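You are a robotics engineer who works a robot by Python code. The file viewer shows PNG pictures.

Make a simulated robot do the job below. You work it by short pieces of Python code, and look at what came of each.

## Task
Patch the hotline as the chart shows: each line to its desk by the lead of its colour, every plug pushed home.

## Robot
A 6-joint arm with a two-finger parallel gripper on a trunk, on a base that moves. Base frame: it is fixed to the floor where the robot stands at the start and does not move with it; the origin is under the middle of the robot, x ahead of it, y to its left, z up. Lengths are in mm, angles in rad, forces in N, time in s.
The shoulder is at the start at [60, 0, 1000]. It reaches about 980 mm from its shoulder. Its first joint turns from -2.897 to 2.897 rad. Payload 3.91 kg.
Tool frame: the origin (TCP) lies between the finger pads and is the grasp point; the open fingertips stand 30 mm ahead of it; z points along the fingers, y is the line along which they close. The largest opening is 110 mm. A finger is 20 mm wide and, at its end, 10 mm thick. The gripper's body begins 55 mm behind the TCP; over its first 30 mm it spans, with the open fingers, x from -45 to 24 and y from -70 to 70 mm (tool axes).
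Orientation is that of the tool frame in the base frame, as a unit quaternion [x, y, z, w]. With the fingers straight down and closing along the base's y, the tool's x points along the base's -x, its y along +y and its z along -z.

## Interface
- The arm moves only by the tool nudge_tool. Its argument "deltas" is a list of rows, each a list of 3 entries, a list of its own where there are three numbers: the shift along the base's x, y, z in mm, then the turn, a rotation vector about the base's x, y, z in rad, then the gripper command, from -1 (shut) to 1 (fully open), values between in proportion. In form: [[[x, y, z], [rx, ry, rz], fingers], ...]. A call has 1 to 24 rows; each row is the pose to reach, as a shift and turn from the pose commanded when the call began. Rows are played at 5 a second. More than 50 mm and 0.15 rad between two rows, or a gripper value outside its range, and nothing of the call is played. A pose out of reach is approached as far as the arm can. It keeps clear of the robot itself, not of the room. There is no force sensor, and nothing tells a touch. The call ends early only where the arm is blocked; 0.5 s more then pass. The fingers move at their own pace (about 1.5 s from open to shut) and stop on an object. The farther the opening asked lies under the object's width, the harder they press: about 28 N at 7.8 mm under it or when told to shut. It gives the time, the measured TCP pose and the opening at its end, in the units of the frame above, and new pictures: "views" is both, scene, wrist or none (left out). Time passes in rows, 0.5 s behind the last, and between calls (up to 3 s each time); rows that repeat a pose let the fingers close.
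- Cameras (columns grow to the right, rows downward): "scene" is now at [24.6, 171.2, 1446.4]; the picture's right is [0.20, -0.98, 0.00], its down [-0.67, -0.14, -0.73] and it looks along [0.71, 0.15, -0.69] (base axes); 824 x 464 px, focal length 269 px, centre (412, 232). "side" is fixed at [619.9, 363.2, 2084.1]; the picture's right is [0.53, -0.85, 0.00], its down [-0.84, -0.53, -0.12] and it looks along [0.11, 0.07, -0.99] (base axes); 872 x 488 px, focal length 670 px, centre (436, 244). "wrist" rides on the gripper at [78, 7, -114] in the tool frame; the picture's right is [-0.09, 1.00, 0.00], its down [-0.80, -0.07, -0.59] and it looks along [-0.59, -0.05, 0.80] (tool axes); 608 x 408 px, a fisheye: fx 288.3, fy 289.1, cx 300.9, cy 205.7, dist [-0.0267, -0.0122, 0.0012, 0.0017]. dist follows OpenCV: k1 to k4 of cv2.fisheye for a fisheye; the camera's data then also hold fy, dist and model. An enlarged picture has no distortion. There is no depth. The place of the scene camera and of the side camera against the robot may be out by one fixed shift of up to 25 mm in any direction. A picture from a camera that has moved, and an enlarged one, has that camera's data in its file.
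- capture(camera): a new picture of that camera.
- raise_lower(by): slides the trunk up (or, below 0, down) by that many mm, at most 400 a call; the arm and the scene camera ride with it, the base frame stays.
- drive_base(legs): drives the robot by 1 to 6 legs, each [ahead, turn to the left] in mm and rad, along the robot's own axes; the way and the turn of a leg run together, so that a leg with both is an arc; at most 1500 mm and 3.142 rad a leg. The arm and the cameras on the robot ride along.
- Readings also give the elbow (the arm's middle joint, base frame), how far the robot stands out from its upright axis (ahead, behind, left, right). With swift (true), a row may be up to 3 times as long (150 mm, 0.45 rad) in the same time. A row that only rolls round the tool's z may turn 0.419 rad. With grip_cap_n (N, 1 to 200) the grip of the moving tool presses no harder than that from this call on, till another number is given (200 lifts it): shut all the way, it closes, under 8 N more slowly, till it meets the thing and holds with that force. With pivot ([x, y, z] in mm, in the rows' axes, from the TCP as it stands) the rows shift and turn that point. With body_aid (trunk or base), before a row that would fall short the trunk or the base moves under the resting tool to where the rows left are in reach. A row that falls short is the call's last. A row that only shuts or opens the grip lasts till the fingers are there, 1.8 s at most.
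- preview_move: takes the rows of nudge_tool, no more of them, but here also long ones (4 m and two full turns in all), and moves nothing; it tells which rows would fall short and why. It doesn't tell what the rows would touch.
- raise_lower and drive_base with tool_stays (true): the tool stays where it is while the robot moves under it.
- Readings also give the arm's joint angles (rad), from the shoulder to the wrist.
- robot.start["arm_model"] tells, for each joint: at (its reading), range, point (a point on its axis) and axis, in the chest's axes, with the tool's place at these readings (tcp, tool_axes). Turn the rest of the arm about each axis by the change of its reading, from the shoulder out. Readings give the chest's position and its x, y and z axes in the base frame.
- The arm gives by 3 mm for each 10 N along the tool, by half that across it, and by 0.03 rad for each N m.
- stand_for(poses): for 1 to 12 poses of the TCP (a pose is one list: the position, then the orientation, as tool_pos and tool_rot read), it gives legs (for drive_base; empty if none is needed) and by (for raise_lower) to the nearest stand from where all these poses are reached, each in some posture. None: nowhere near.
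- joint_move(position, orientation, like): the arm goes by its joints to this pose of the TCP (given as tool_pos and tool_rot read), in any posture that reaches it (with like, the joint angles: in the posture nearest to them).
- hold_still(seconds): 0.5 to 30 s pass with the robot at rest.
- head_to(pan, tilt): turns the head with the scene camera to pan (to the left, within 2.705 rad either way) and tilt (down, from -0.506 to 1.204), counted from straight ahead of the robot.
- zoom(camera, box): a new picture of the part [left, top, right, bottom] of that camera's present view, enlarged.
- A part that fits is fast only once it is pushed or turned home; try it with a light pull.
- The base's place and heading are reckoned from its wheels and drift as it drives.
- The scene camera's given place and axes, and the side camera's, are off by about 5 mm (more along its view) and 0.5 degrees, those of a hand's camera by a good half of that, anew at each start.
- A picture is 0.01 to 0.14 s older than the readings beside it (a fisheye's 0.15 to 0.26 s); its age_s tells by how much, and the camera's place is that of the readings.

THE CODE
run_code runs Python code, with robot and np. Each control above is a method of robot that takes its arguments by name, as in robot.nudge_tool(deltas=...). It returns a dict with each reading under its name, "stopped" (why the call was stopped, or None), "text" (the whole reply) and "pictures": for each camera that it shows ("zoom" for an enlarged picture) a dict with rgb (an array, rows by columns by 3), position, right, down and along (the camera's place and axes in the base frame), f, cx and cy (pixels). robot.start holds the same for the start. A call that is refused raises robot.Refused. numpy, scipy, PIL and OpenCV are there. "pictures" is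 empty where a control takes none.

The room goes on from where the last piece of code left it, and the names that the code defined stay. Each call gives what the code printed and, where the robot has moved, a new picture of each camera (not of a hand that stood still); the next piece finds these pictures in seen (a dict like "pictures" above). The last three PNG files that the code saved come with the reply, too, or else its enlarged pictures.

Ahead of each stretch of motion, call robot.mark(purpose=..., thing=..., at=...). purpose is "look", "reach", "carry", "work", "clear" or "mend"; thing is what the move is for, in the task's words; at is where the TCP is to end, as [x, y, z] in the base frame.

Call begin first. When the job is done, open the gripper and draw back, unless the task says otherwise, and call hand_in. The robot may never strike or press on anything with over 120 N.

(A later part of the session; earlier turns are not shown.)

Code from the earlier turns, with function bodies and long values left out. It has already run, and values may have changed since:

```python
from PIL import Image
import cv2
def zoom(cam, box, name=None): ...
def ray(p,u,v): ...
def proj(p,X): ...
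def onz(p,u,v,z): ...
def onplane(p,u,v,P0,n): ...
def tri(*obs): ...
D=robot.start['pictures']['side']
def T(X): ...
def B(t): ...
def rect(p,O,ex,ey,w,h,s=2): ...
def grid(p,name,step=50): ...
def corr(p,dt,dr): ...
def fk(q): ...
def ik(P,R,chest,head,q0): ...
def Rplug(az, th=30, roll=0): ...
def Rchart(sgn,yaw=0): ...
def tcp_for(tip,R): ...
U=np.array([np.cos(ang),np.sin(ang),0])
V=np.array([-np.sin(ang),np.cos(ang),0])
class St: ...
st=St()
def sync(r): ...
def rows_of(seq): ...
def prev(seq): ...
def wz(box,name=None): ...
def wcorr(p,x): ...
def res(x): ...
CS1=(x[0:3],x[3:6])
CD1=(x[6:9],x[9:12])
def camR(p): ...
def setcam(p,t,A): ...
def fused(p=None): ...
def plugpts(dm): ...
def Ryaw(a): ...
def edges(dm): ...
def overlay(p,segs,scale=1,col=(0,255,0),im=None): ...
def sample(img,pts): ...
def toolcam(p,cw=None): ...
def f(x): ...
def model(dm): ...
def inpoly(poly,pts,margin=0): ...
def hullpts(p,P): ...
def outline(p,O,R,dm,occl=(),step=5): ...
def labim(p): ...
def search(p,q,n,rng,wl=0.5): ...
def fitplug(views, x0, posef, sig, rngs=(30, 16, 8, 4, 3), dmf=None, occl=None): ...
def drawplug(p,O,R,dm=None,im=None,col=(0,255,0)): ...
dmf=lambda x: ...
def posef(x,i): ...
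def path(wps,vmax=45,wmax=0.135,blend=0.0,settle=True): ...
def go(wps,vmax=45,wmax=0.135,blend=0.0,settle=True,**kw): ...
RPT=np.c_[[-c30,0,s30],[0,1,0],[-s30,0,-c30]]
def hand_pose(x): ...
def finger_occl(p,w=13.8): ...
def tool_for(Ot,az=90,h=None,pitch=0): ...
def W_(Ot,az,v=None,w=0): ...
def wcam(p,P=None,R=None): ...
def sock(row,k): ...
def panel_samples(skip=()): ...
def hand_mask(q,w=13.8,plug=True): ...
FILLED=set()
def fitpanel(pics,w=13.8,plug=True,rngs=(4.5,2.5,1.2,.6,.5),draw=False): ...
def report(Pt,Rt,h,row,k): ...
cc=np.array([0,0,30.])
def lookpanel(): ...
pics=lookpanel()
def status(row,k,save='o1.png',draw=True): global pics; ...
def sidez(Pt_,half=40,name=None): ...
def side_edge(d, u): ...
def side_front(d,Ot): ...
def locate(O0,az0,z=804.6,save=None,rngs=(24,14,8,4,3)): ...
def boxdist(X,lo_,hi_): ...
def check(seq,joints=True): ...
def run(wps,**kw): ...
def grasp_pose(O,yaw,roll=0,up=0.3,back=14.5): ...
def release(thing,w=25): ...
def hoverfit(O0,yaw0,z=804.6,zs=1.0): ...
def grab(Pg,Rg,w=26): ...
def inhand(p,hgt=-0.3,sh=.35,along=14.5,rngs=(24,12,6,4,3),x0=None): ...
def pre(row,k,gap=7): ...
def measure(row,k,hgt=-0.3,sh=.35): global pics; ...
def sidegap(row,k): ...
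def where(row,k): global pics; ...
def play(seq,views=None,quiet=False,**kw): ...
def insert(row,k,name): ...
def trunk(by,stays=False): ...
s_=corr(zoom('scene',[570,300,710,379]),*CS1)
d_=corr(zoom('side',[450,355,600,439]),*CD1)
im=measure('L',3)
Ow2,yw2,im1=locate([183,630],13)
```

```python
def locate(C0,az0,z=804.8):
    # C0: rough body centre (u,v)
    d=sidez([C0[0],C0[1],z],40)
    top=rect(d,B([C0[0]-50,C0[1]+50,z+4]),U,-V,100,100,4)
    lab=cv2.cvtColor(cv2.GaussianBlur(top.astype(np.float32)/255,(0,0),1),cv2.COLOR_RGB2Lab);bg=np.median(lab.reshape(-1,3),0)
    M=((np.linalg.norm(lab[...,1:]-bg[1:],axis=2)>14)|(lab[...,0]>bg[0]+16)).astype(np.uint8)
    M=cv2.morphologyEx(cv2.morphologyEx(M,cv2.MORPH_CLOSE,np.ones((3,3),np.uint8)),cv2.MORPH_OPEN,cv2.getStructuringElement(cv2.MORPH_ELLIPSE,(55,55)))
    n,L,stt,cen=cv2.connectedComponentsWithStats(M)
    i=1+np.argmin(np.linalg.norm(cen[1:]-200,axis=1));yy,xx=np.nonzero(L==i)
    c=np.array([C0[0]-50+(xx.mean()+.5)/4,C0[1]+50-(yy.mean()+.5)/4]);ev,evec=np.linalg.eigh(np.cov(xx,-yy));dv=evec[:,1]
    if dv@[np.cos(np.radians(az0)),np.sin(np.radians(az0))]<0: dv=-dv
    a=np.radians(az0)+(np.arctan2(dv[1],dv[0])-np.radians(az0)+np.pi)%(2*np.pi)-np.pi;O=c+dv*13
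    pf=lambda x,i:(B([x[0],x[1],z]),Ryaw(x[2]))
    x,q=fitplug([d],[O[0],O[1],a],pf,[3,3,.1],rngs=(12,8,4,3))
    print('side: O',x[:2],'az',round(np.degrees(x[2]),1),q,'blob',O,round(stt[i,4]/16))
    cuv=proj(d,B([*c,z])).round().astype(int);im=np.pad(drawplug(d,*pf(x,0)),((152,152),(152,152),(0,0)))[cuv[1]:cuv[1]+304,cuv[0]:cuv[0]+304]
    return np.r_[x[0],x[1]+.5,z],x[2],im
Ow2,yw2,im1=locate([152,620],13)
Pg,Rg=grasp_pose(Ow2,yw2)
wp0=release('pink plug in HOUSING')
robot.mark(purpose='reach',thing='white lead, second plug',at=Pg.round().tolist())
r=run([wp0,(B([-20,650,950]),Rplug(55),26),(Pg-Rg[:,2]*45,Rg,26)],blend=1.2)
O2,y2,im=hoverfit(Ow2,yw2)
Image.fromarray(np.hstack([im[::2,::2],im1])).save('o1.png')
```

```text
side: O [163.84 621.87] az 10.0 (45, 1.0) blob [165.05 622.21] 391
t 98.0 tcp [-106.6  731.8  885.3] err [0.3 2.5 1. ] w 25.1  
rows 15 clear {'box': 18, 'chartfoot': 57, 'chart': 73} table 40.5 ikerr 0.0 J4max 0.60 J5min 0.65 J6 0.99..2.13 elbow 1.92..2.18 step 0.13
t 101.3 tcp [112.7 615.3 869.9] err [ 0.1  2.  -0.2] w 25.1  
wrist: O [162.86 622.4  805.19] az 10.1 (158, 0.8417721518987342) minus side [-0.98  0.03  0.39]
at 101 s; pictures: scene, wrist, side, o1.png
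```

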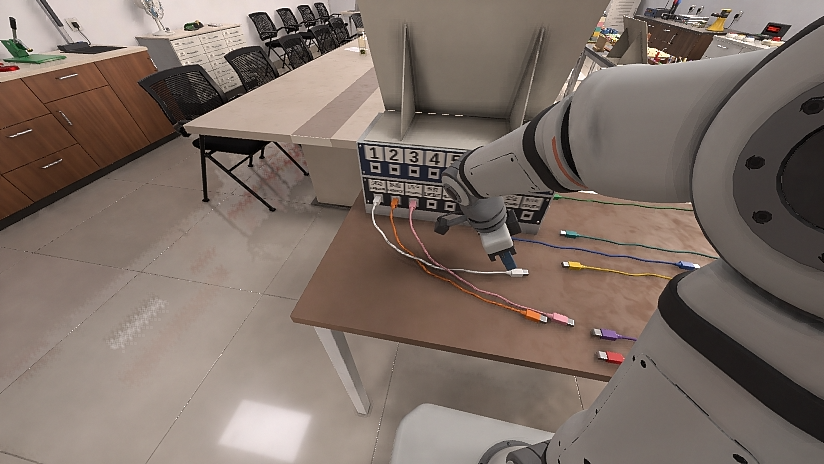

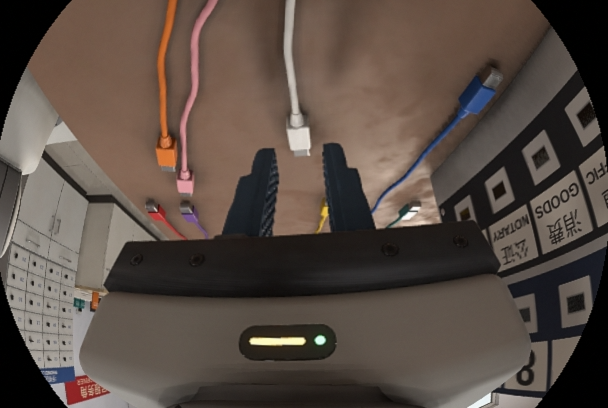

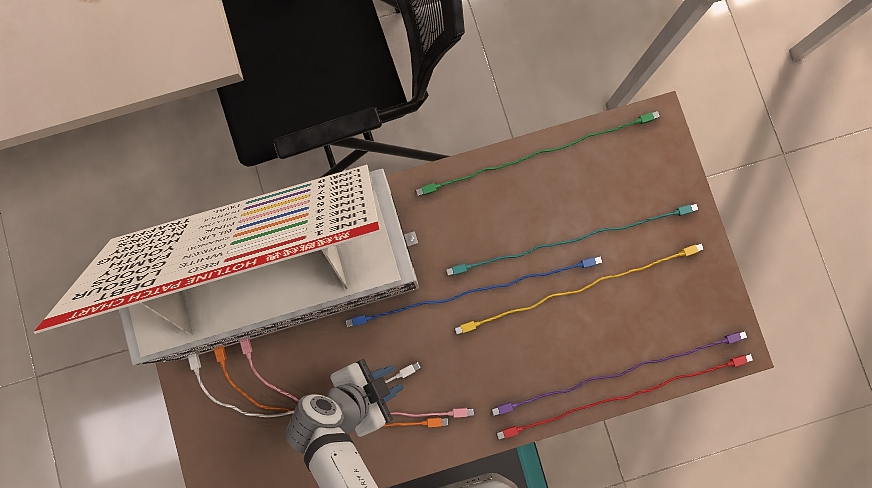

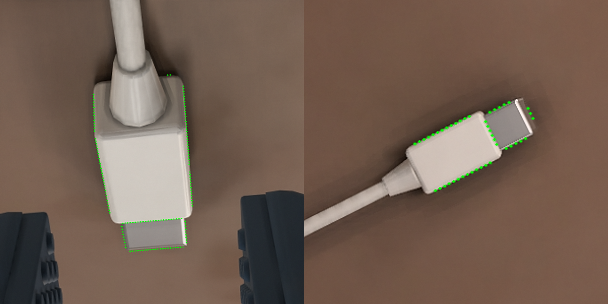

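```python
O2[2]=805.0
Pg,Rg=grasp_pose(O2,y2)
grab(Pg,Rg,26)
st.h=np.r_[cc+RPT@[14.3,0,.2],0,0,0]
robot.mark(purpose='carry',thing='white lead to LINE 2',at=tool_for(sock('U',2))[0].round().tolist())
r=run([W_([150,620,845],12,25),W_([0,645,930],45),W_([-125,690,955],82),W_([-154,722,950],90,30),W_(pre('U',2),90,20)],vmax=40,blend=0.9)
im=measure('U',2)
Image.fromarray(im).save('o1.png')
Image.fromarray(pics[3]['rgb']).save('o2.png')
```

```text
t 102.4 tcp [133.7 619.9 830.6] err [-0.1  2.6 -0.7] w 25.1  
t 103.1 tcp [133.6 619.9 830.4] err [-0.2  2.7 -0.9] w 13.9  
rows 16 clear {'box': 26, 'chartfoot': 54, 'chart': 67} table 15.6 ikerr 0.0 J4max 0.61 J5min 0.89 J6 0.96..2.14 elbow 1.70..2.23 step 0.13
t 106.6 tcp [-155.9  714.   976.7] err [-0.8  2.8  1.5] w 13.9  
in hand [16.59 -0.08  0.23] [ 0.  1. -0.] (144, 0.6458333333333334)
fit (823, 1.0, 0.053) true-cmd [-1.19  1.97  0.71] side minus wrist v -1.75
in hand now [14.84  0.    1.15]
front-sock [ -1.2  -18.02   1.63] nose-sock [-1.15 -4.52  1.6 ] rot(u,v,z) mrad [-2.  5. -4.]
at 107 s; pictures: scene, wrist, side, o1.png, o2.png
```

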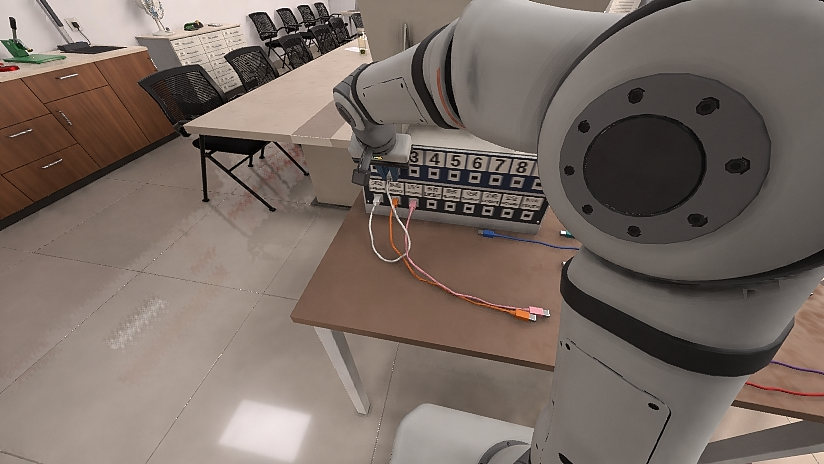

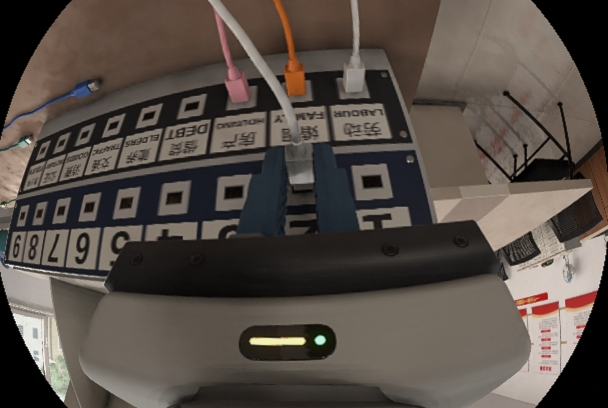

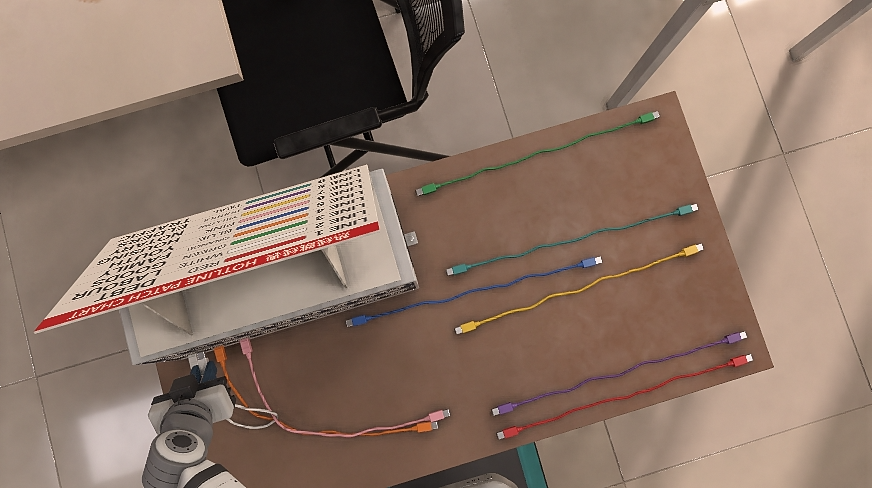

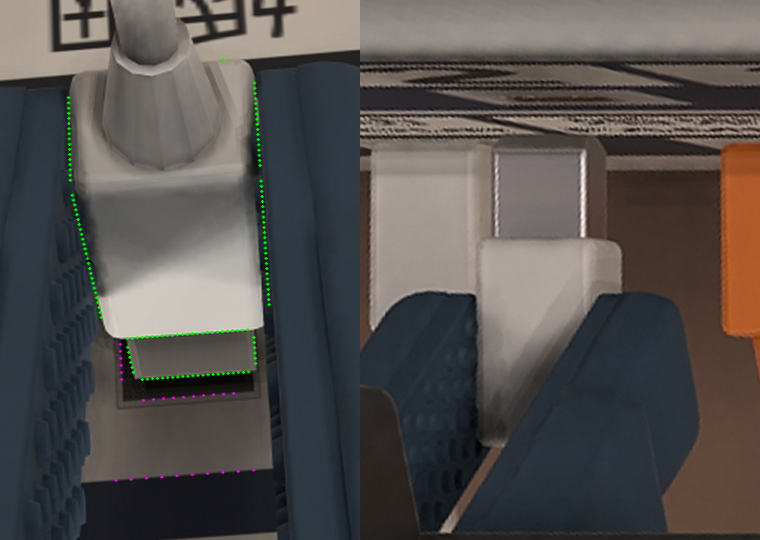

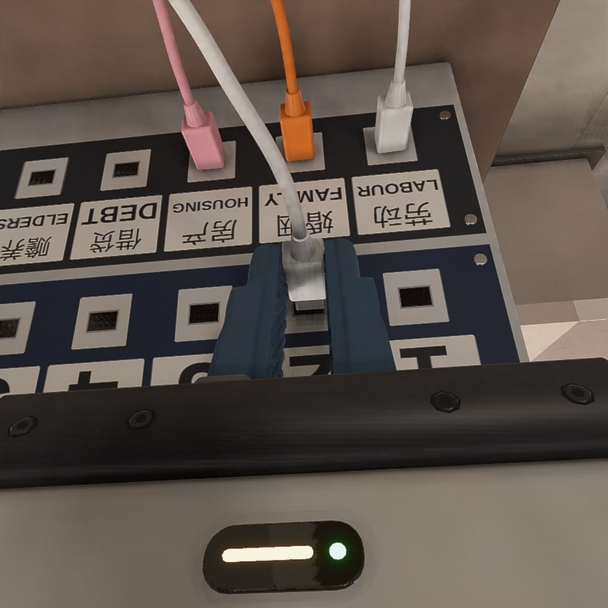

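```python
insert('U',2,'white plug in LINE 2')
st.P=st.P+B([-.3,2.1,0])
d_=sidez([190,525,805],36)
Image.fromarray(rect(d_,B([100,570,806]),U,-V,170,90,4)).save('o2.png')
```

```text
t 108.0 tcp [-155.3  721.9  974.9] err [-1.4  0.1  1.3] w 13.9  
  front [ -0.13 -10.14   0.11] give [-0.06 -2.62  0.1 ] (814, 0.99)
Traceback (most recent call last):
  File "code59", line 2, in <module>
    insert('U',2,'white plug in LINE 2')
    ~~~~~~^^^^^^^^^^^^^^^^^^^^^^^^^^^^^^
  File "code48", line 32, in insert
    if f[1]<-10.0: raise RuntimeError('did not enter')
                   ^^^^^^^^^^^^^^^^^^^^^^^^^^^^^^^^^^^
RuntimeError: did not enter
at 108 s; pictures: scene, wrist, side, 220_zoom.png, 221_zoom.png, 222_zoom.png
```

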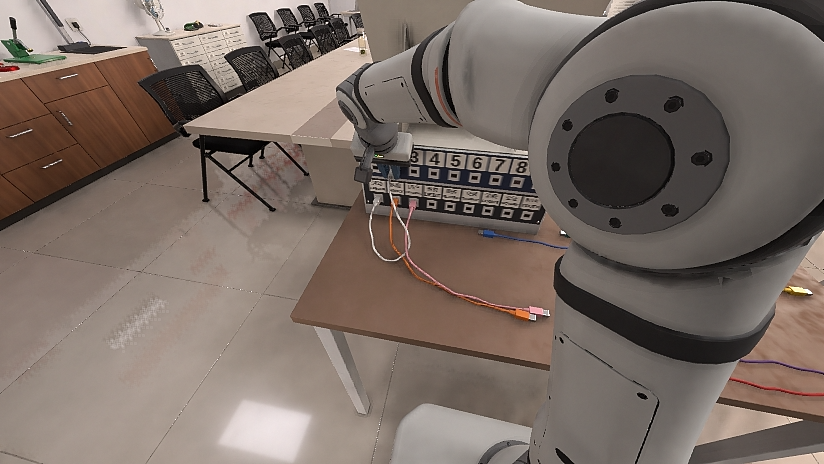

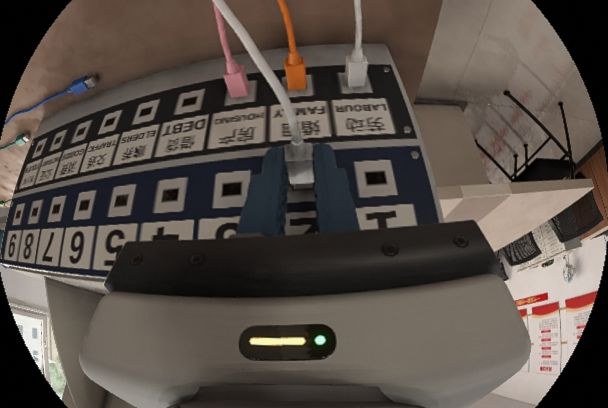

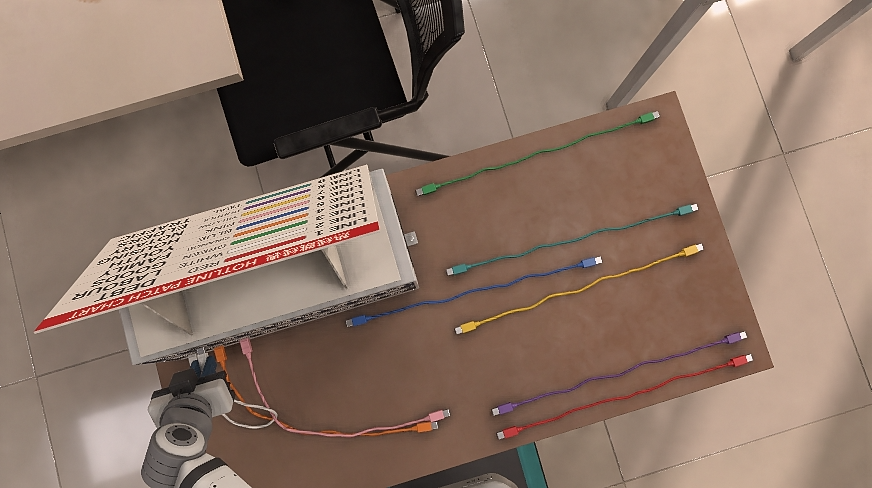

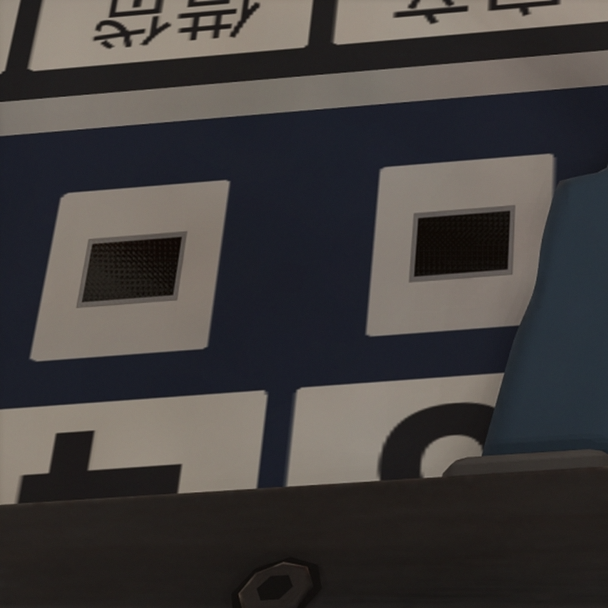

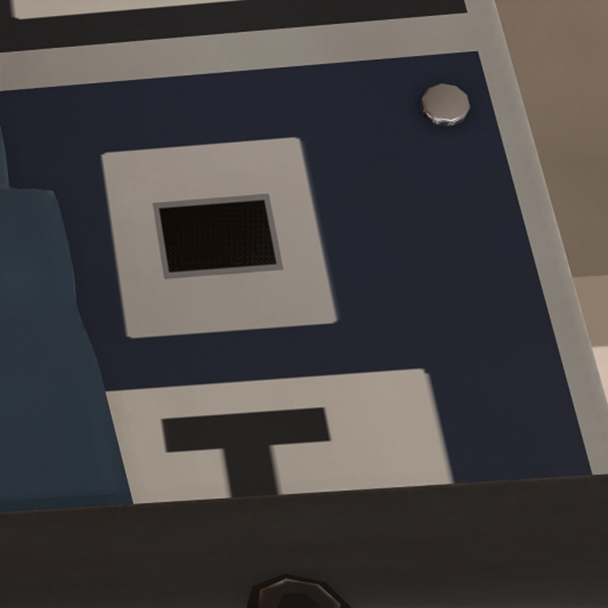

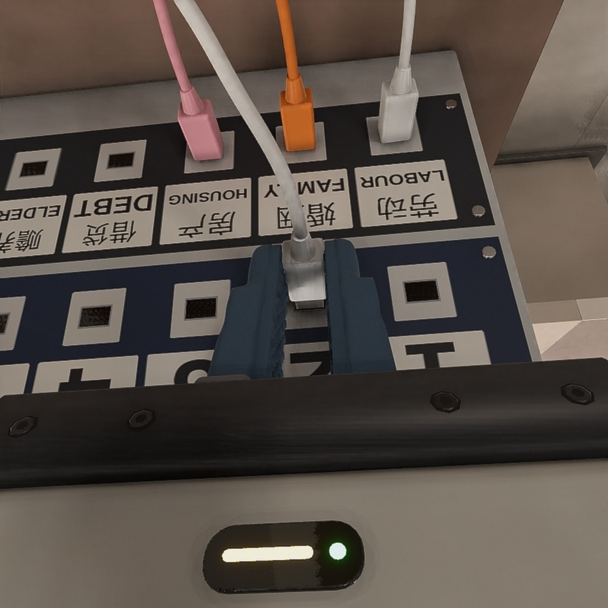

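```python
def home(row,k,name,f,dv):
    go([(st.P+B([0,-f[1]+dv[1]+5.5,0]),st.R,0)],vmax=4.5)
    f,dv=where(row,k);g,im1=sidegap(row,k);print('  gap',round(g,2))
    Image.fromarray(im1).save('o1.png')
    if not g<0.4: raise RuntimeError('gap')
    robot.mark(purpose='work',thing='light pull: '+name,at=(st.P+V*(dv[1]-2.5)).round().tolist())
    go([(st.P+V*(dv[1]-2.7),st.R,0)],vmax=7)
    f2,dv2=where(row,k);g2,im2=sidegap(row,k);print('  gap after pull',round(g2,2))
    Image.fromarray(np.hstack([im1,im2])).save('o1.png')
    if not g2<0.45 or f2[1]<f[1]-.5: raise RuntimeError('came loose')
    FILLED.add((row,k))
def insert(row,k,name):
    n=st.nose
    if abs(n[0])>3.5 or abs(n[2])>3.5 or not -12<n[1]<-3: raise RuntimeError('not lined up')
    robot.mark(purpose='work',thing='push home: '+name,at=(st.P+B([-n[0],13.5-n[1],-n[2]])).round().tolist())
    P0=st.P+B([-n[0],0,-n[2]])
    go([(P0+V*(-n[1]-2.5),st.R,0,4),(P0+V*(-n[1]+6.5),st.R,0,4)])
    f,dv=where(row,k)
    if f[1]<-11.0:
        Image.fromarray(pics[0]['rgb']).save('o1.png');raise RuntimeError('did not enter')
    home(row,k,name,f,dv)
home('U',2,'white plug in LINE 2',np.array([-.13,-10.14,.11]),np.array([0,-2.62,0]))
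st.P=st.P+B([-.3,2.1,0])
d_=sidez([190,525,805],36)
Image.fromarray(rect(d_,B([100,570,806]),U,-V,170,90,4)).save('o2.png')
```

```text
t 109.3 tcp [-155.   732.4  976.3] err [-1.1 -2.4  2.7] w 13.9  
  front [ 0.13 -0.3   0.25] give [ 0.14 -5.6   0.49] (817, 1.0)
  gap -0.25
t 110.1 tcp [-154.2  730.1  974.3] err [-0.3  3.7  0.7] w 13.9  
  front [ 0.17 -0.39  0.17] give [0.31 2.29 0.01] (813, 1.0)
  gap after pull -0.15
at 110 s; pictures: scene, wrist, side, o1.png, o2.png
```

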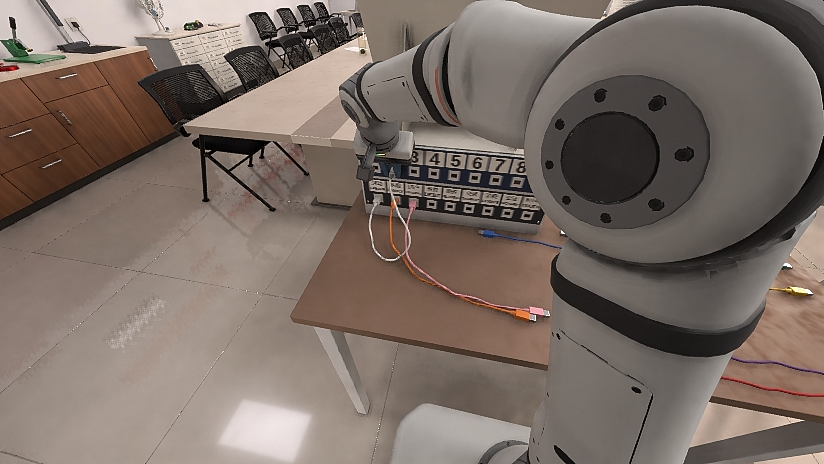

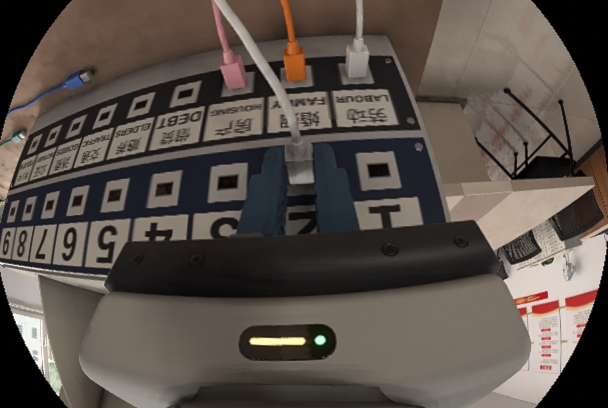

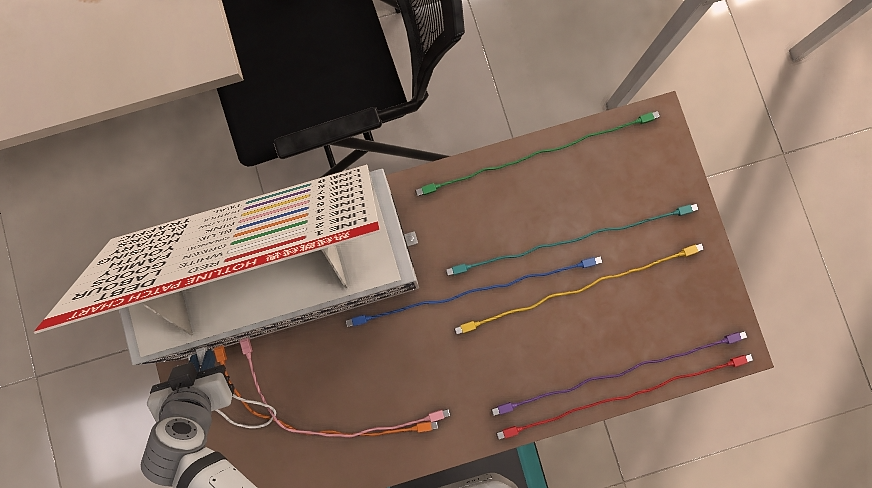

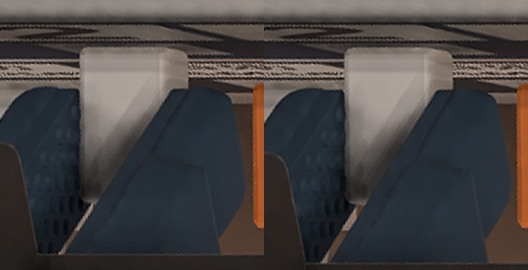

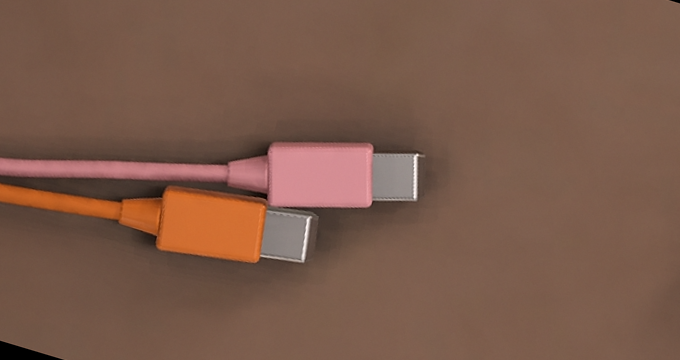

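```python
def pick(thing,wps,O,yaw,w=26,**kw):
    Pg,Rg=grasp_pose(O,yaw,**kw)
    robot.mark(purpose='reach',thing=thing,at=Pg.round().tolist())
    run(wps+[(Pg-Rg[:,2]*50,Rg,w),(Pg-Rg[:,2]*14,Rg,w,25),(Pg,Rg,w,10)],blend=1.0,settle=False)
    r=play([(Pg,Rg,0)])
    if not 13.0<r['gripper_width']<14.6: raise RuntimeError('odd width')
    st.h=np.r_[cc+RPT@[14.3,0,.3],0,0,0]
    return Pg,Rg
def carry(thing,row,k,wps,blend=.9,vmax=40):
    robot.mark(purpose='carry',thing=thing,at=tool_for(sock(row,k))[0].round().tolist())
    run(wps+[W_(pre(row,k,26),90,30),W_(pre(row,k,7.5),90,20)],vmax=vmax,blend=blend)
    im=measure(row,k);Image.fromarray(im).save('o2.png')
O,yw,im1=locate([305,505],178,z=805)
wp0=release('white plug in LINE 2')
pick('purple lead, first plug',[wp0,(B([-60,640,1020]),Rplug(105),26),(B([260,540,950]),Rplug(165),26)],O,yw)
carry('purple lead to the ELDERS desk socket','L',5,[W_([285,510,845],176,25),W_([130,580,915],150),W_([-20,650,890],105)])
```

```text
side: O [292.82 503.12] az 180.3 (45, 0.8888888888888888) blob [292.22 503.24] 463
t 111.0 tcp [-154.   727.1  974.3] err [ 0.2 -1.4  0.7] w 24.8  
rows 19 clear {'box': 19, 'chartfoot': 53, 'chart': 60} table 1.7 ikerr 0.0 J4max 0.56 J5min 0.78 J6 -2.60..0.93 elbow 1.67..2.27 step 0.39
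t 115.2 tcp [322.  503.7 831.1] err [-0.3 -0.  -0.2] w 24.8  
t 115.9 tcp [322.  503.7 831. ] err [-0.3 -0.  -0.3] w 13.9  
rows 19 clear {'box': 27, 'chartfoot': 68, 'chart': 86} table 15.6 ikerr 0.0 J4max 0.59 J5min 0.52 J6 -2.56..0.85 elbow 2.10..2.36 step 0.42
t 120.1 tcp [-13.8 710.3 886.5] err [ 0.  -0.4  1.4] w 13.9  
in hand [15.18  0.26  0.26] [-0.  2.  1.] (146, 0.8082191780821918)
fit (577, 0.97, 0.061) true-cmd [-0.1  -0.47 -0.49] side minus wrist v -0.23
in hand now [14.95  0.27  0.38]
front-sock [ -0.39 -20.68  -0.25] nose-sock [-0.43 -7.18 -0.21] rot(u,v,z) mrad [ 3. -1.  2.]
at 120 s; pictures: scene, wrist, side, o2.png
```

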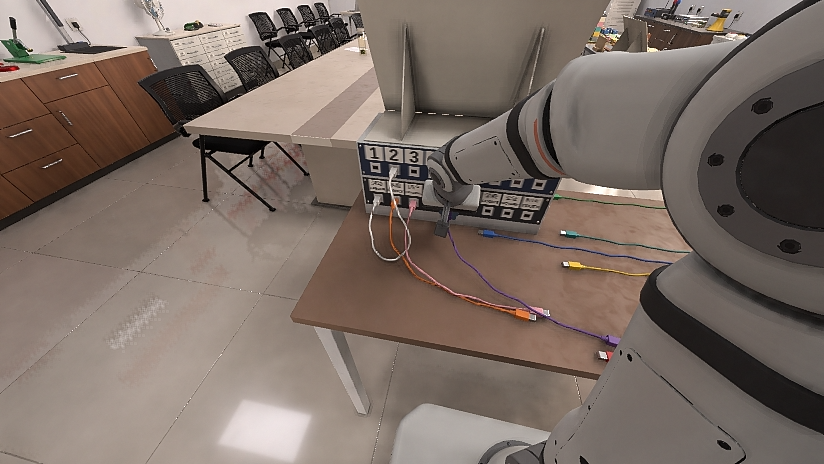

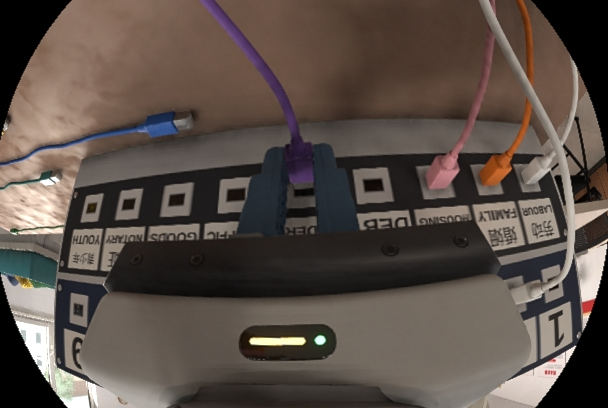

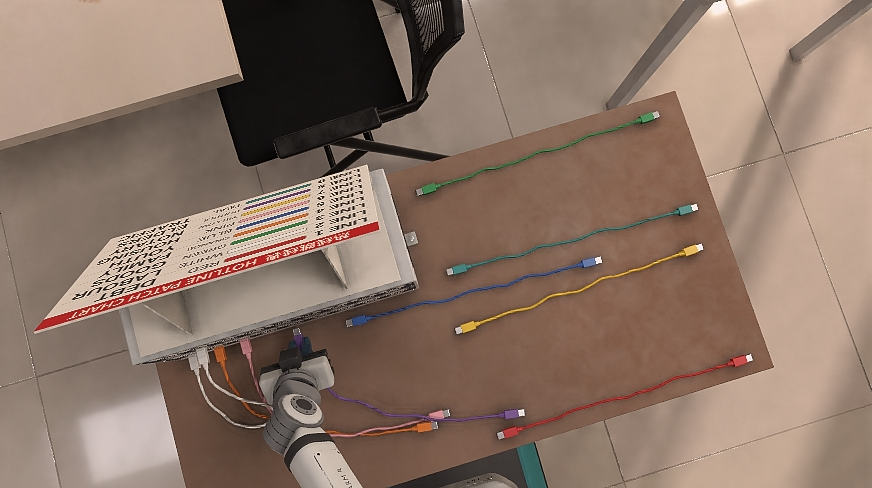

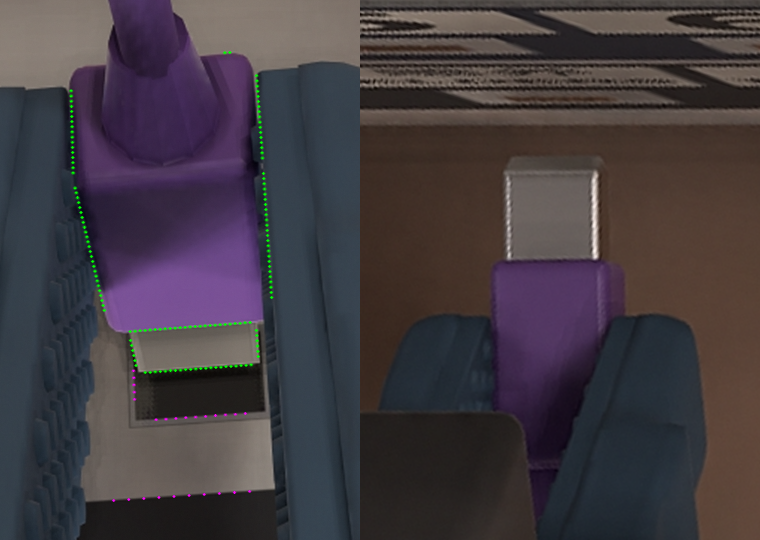

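```python
insert('L',5,'purple plug in ELDERS')
def topview(u0,v1,w,h,s=3,z=805):
    c=proj(corr(D,*CD1),B(np.array([[u0,v1,z],[u0+w,v1,z],[u0,v1-h,z],[u0+w,v1-h,z]])))
    lo_=np.maximum(c.min(0),0);hi_=np.minimum(c.max(0),[872,488])
    d=corr(zoom('side',[float(lo_[0]),float(lo_[1]),float(hi_[0]),float(hi_[1])]),*CD1)
    im=rect(d,B([u0,v1,z]),U,-V,w,h,s)
    for u in range(int(np.ceil(u0/50)*50),int(u0+w),50):
        cv2.line(im,(int((u-u0)*s),0),(int((u-u0)*s),6),(255,255,255),1);cv2.putText(im,str(u),(int((u-u0)*s)-10,18),0,.4,(255,255,255),1)
    for v in range(int(np.ceil((v1-h)/50)*50),int(v1),50):
        cv2.line(im,(0,int((v1-v)*s)),(6,int((v1-v)*s)),(255,255,255),1);cv2.putText(im,str(v),(8,int((v1-v)*s)+4),0,.4,(255,255,255),1)
    return im
Image.fromarray(topview(120,560,260,135,3.4)).save('o2.png')
```

```text
t 121.7 tcp [-12.5 724.4 885.8] err [ 0.9 -0.   0.5] w 13.9  
  front [-0.16 -9.19  0.59] give [-0.22 -2.02  0.83] (571, 0.96)
t 123.0 tcp [-14.4 730.6 886.1] err [-1.  -6.4  0.8] w 13.9  
  front [-0.24 -0.49  0.63] give [-0.34 -5.86  1.02] (584, 0.95)
  gap -0.07
t 123.7 tcp [-14.8 731.7 885.3] err [-1.5  3.2  0. ] w 13.9  
  front [-0.21 -0.54  0.54] give [-0.16  2.34  0.57] (583, 0.96)
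  gap after pull 0.03
at 124 s; pictures: scene, wrist, side, o1.png, o2.png
```

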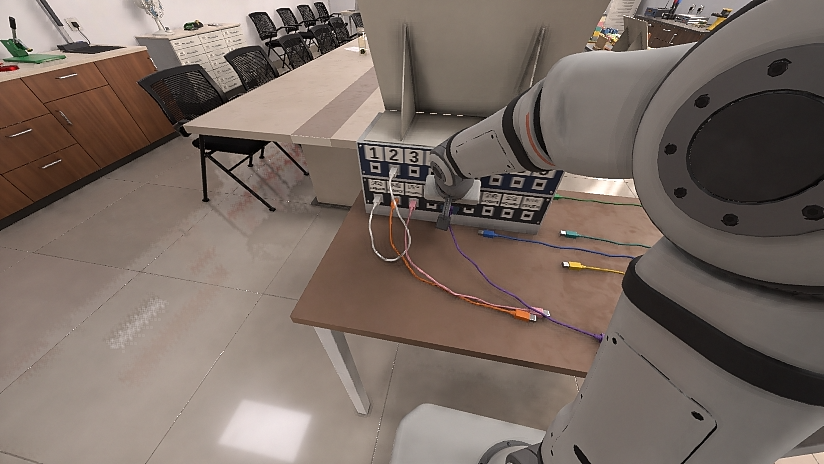

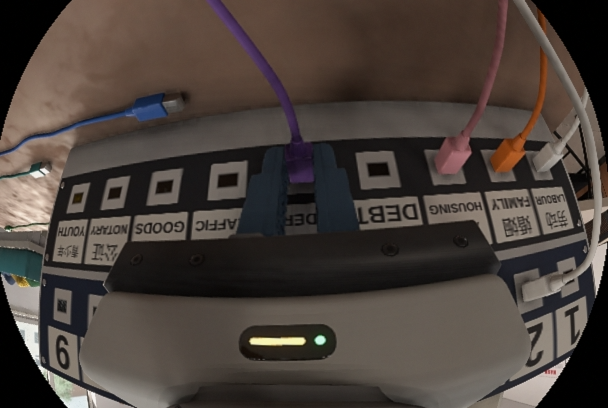

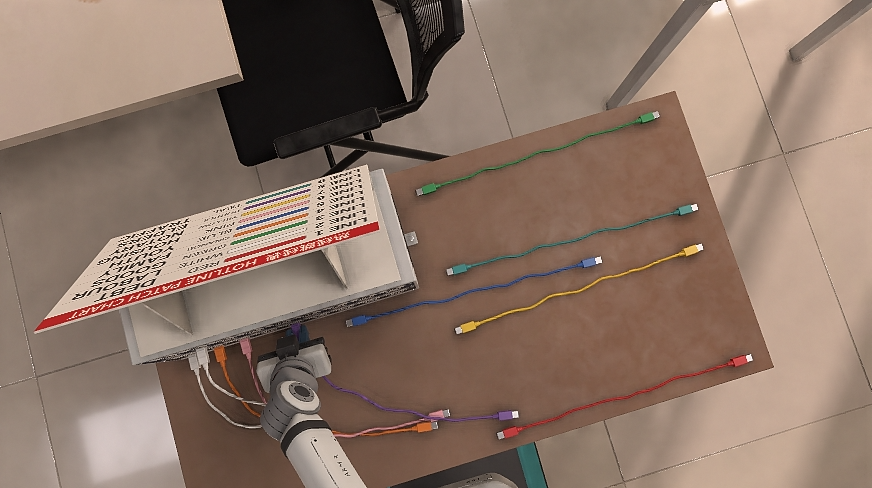

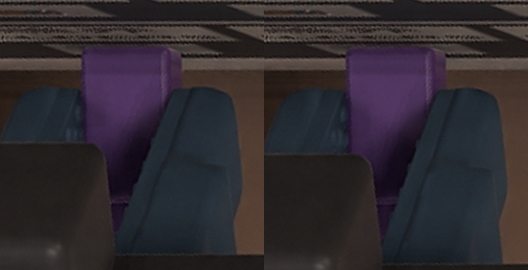

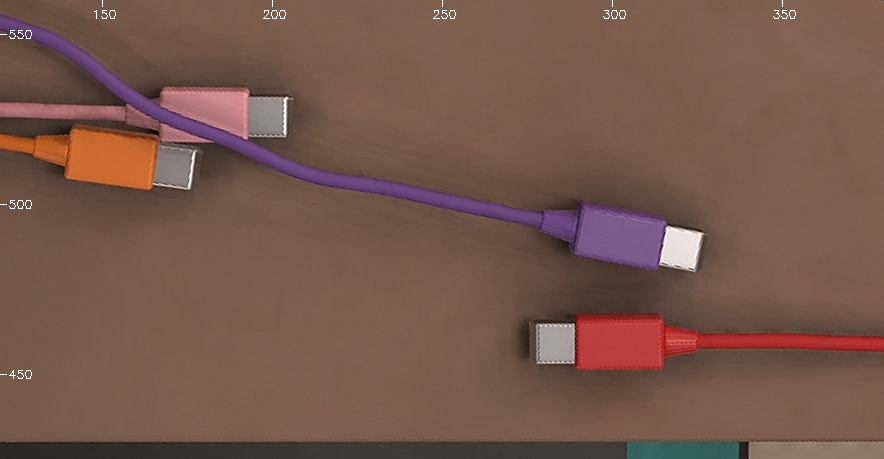

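```python
Or,yr,im1=locate([303,460],180,z=805)
Pg,Rg=grasp_pose(Or,yr)
wp0=release('purple plug in ELDERS')
robot.mark(purpose='reach',thing='red lead, first plug',at=Pg.round().tolist())
r=run([wp0,(B([80,620,950]),Rplug(115),24),(B([290,490,930]),Rplug(170),22),(Pg-Rg[:,2]*35-V*1.5,Rg,22)],blend=1.0)
O2,y2,im=hoverfit(Or,yr,z=805)
Image.fromarray(im).save('o1.png')
```

```text
side: O [289.22 459.67] az 180.2 (45, 0.8888888888888888) blob [288.56 459.8 ] 464
t 124.5 tcp [-14.3 728.8 886.6] err [-0.9  0.3  1.3] w 24.9  
rows 17 clear {'box': 19, 'chartfoot': 58, 'chart': 73} table 32.0 ikerr 0.0 J4max 0.59 J5min 0.55 J6 -2.65..0.78 elbow 2.06..2.34 step 0.40
t 128.2 tcp [335.9 458.5 861.2] err [-0.3 -0.4 -0.4] w 22.0  
wrist: O [288.67 462.23 803.68] az 180.3 (162, 0.8518518518518519) minus side [-0.55  2.05 -1.32]
at 128 s; pictures: scene, wrist, side, o1.png
```

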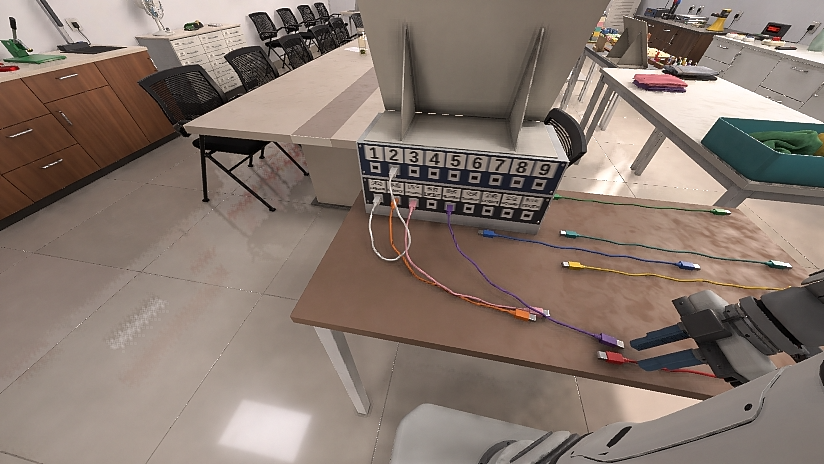

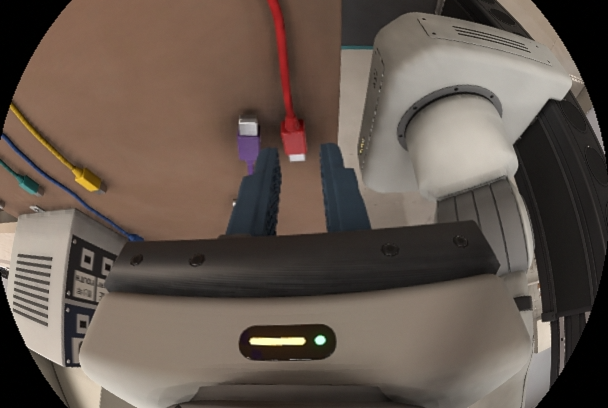

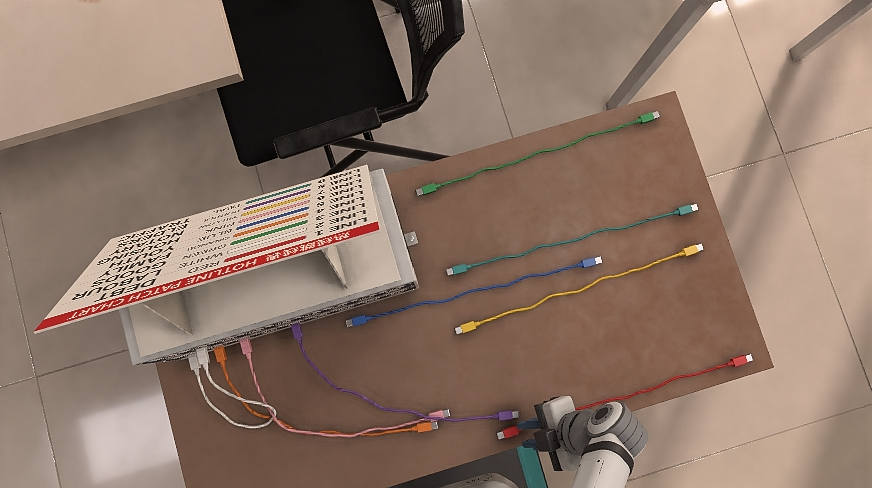

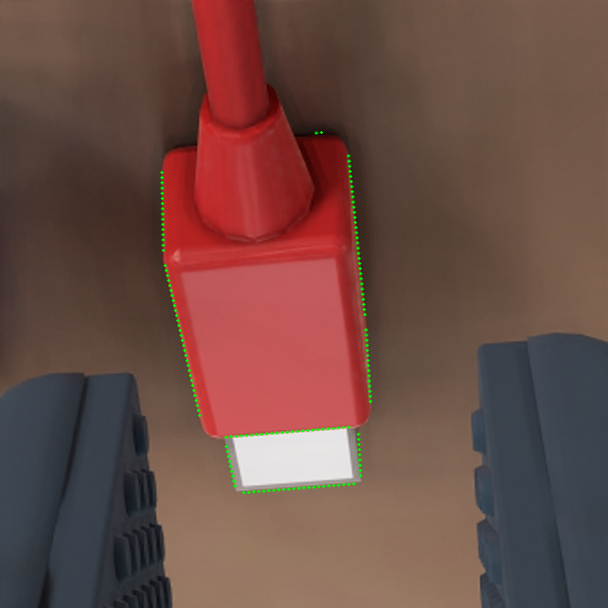

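```python
Pg,Rg=grasp_pose(np.array([288.8,460.6,804.8]),y2)
go([(Pg-Rg[:,2]*18,Rg,22),(Pg,Rg,22,10)],vmax=15,settle=False)
r=play([(Pg,Rg,0)]);assert 13<r['gripper_width']<14.6
st.h=np.r_[cc+RPT@[14.5,0,.3],0,0,0]
carry('red lead to the DEBT desk socket','L',4,[W_([285,462,860],180,25),W_([255,560,935],178),W_([130,635,935],172),W_([-30,660,915],150),W_([-70,680,880],110)])
```

```text
t 129.2 tcp [317.  461.8 830.9] err [-1.3  1.  -0.2] w 22.0  
t 130.0 tcp [317.  461.9 830.8] err [-1.3  1.1 -0.3] w 13.9  
rows 25 clear {'box': 27, 'chartfoot': 58, 'chart': 78} table 16.1 ikerr 0.0 J4max 0.59 J5min 0.49 J6 -2.64..0.98 elbow 2.03..2.34 step 0.34
t 135.1 tcp [-60.9 710.7 885.5] err [0.  0.5 0.4] w 13.9  
t 135.4 tcp [-60.8 710.6 885.4] err [0.1 0.1 0.3] w 13.9  
in hand [16.77  0.03  0.28] [-0.  0.  0.] (144, 0.5833333333333334)
fit (441, 0.98, 0.055) true-cmd [-0.45 -1.27 -0.49] side minus wrist v -1.2
in hand now [15.58  0.08  0.9 ]
front-sock [ -0.67 -21.02   0.33] nose-sock [-0.7  -7.52  0.42] rot(u,v,z) mrad [7. 3. 3.]
at 135 s; pictures: scene, wrist, side, o2.png
```

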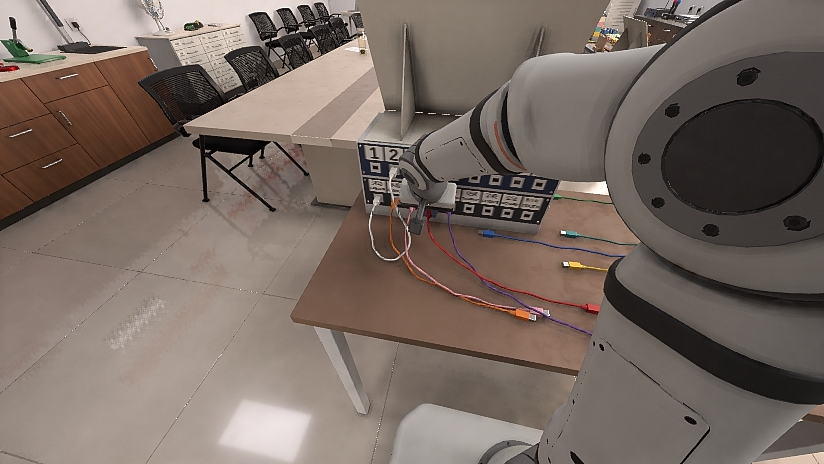

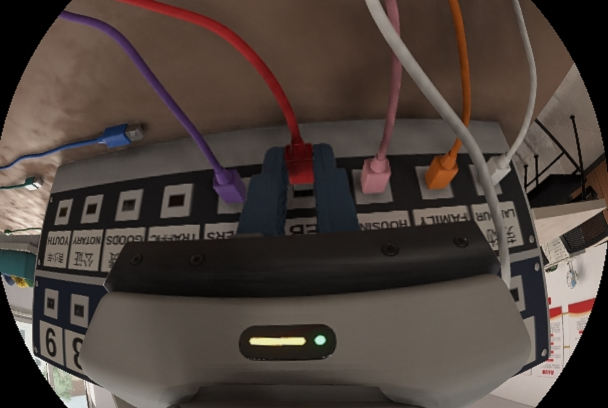

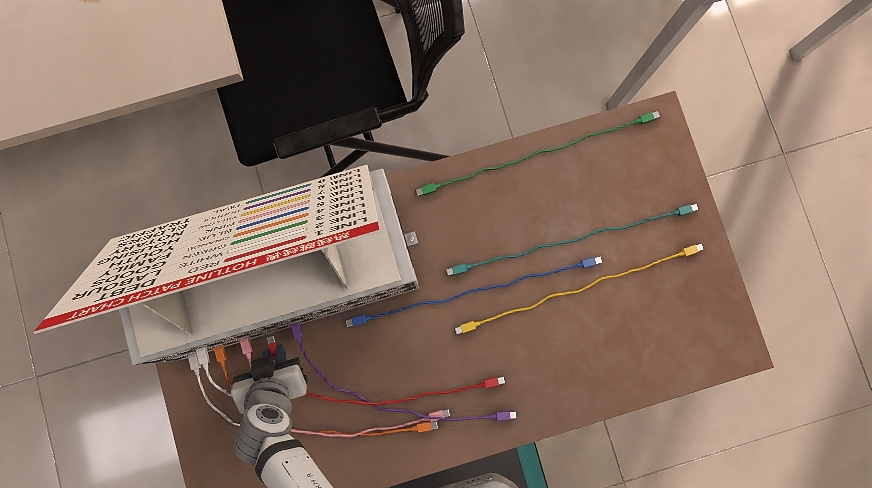

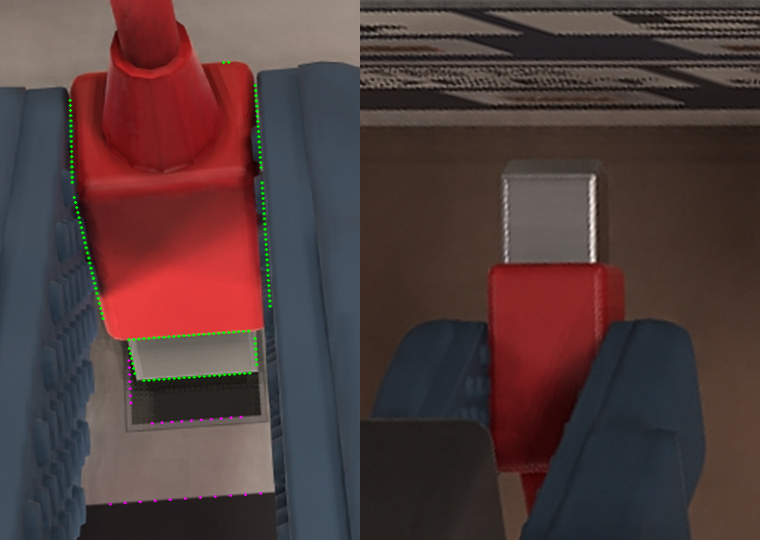

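```python
_path=path
def path(wps,vmax=45,wmax=0.135,blend=0.0,settle=True):
    s=_path(wps,vmax,wmax,blend,settle)
    if 24<len(s)<=26:
        k=1.095;s2=_path([tuple(w[:3])+((w[3]*k,) if len(w)>3 else ()) for w in wps],vmax*k,wmax*k,blend,settle)
        if len(s2)<=24: return s2
    return s
insert('L',4,'red plug in DEBT')
c=T(onz(corr(D,*CD1),490,383,808));O,yw,im1=locate(c[:2],-5,z=805)
Image.fromarray(im1).save('o2.png')
```

```text
t 136.9 tcp [-60.5 724.  884.8] err [-0.3 -0.5  0.1] w 13.9  
  front [ 0.18 -7.65  0.21] give [ 0.14 -0.56  0.41] (387, 0.97)
t 138.3 tcp [-61.  732.6 885.3] err [-0.8 -4.5  0.6] w 13.9  
  front [0.1  0.03 0.37] give [ 0.04 -5.19  0.91] (388, 0.97)
  gap -0.1
t 139.0 tcp [-59.4 730.7 885.2] err [0.8 1.5 0.5] w 13.9  
  front [0.12 0.01 0.26] give [0.14 2.31 0.36] (386, 0.98)
  gap after pull -0.05
side: O [299.01 554.17] az -6.1 (45, 0.8888888888888888) blob [299.57 554.33] 444
at 139 s; pictures: scene, wrist, side, o1.png, o2.png
```

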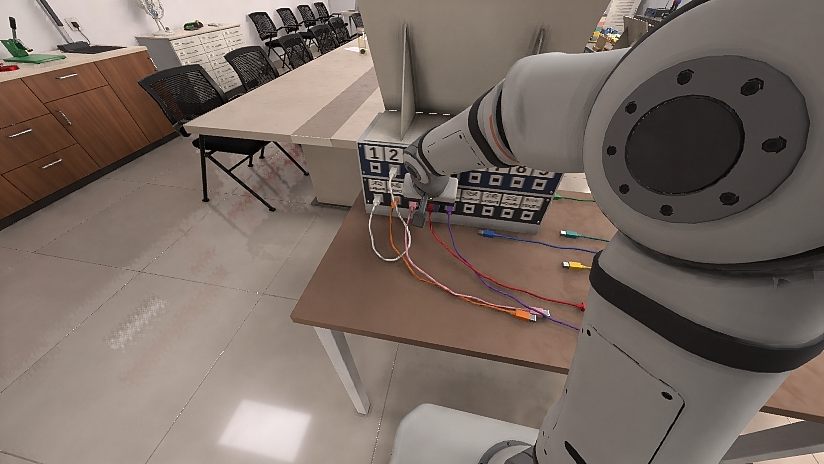

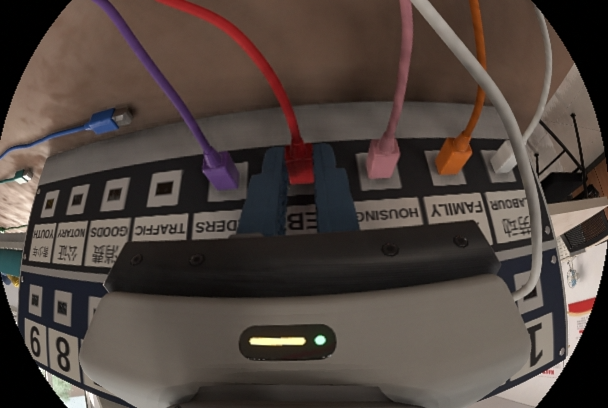

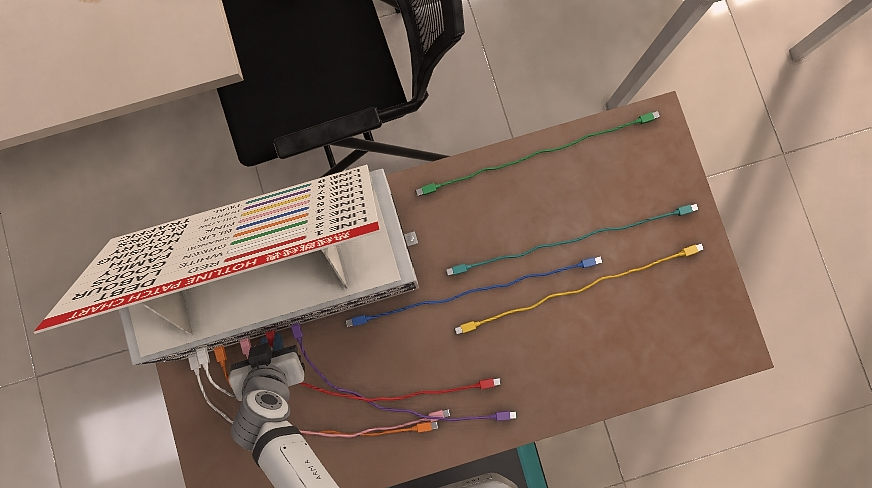

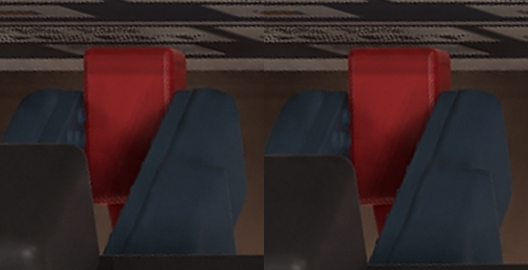

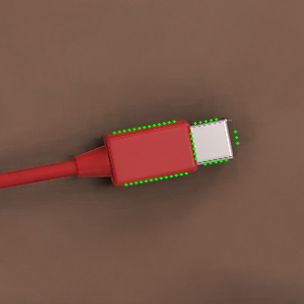

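```python
O[1]+=.8
wp0=release('red plug in DEBT')
pick('red lead, second plug',[wp0,(B([70,630,955]),Rplug(50),26)],O,yw)
carry('red lead to LINE 1','U',1,[W_([280,558,850],-4,25),W_([60,600,960],40),W_([-130,630,990],80),W_([-200,670,965],90)])
```

```text
t 139.8 tcp [-59.4 728.7 884.3] err [ 0.8 -0.5 -0.4] w 25.2  
rows 18 clear {'box': 19, 'chartfoot': 57, 'chart': 73} table 1.7 ikerr 0.0 J4max 0.67 J5min 0.60 J6 0.89..2.12 elbow 2.00..2.39 step 0.14
t 143.7 tcp [268.3 558.5 831. ] err [-1.4 -0.1 -0.3] w 25.2  
t 144.5 tcp [268.2 558.4 831. ] err [-1.4 -0.2 -0.3] w 13.9  
rows 21 clear {'box': 27, 'chartfoot': 54, 'chart': 68} table 15.1 ikerr 0.0 J4max 0.65 J5min 0.94 J6 1.02..2.10 elbow 1.60..2.38 step 0.11
t 148.9 tcp [-202.1  710.5  974.7] err [ 0.1 -0.2 -0.4] w 13.9  
in hand [13.6   0.04  0.2 ] [-0.  2. -1.] (147, 0.5306122448979592)
fit (489, 0.98, 0.058) true-cmd [-0.89 -2.37 -0.31] side minus wrist v 0.88
in hand now [14.48 -0.01 -0.27]
front-sock [ -0.9  -23.31  -1.02] nose-sock [-0.88 -9.81 -1.1 ] rot(u,v,z) mrad [-7.  2. -2.]
at 149 s; pictures: scene, wrist, side, o2.png
```

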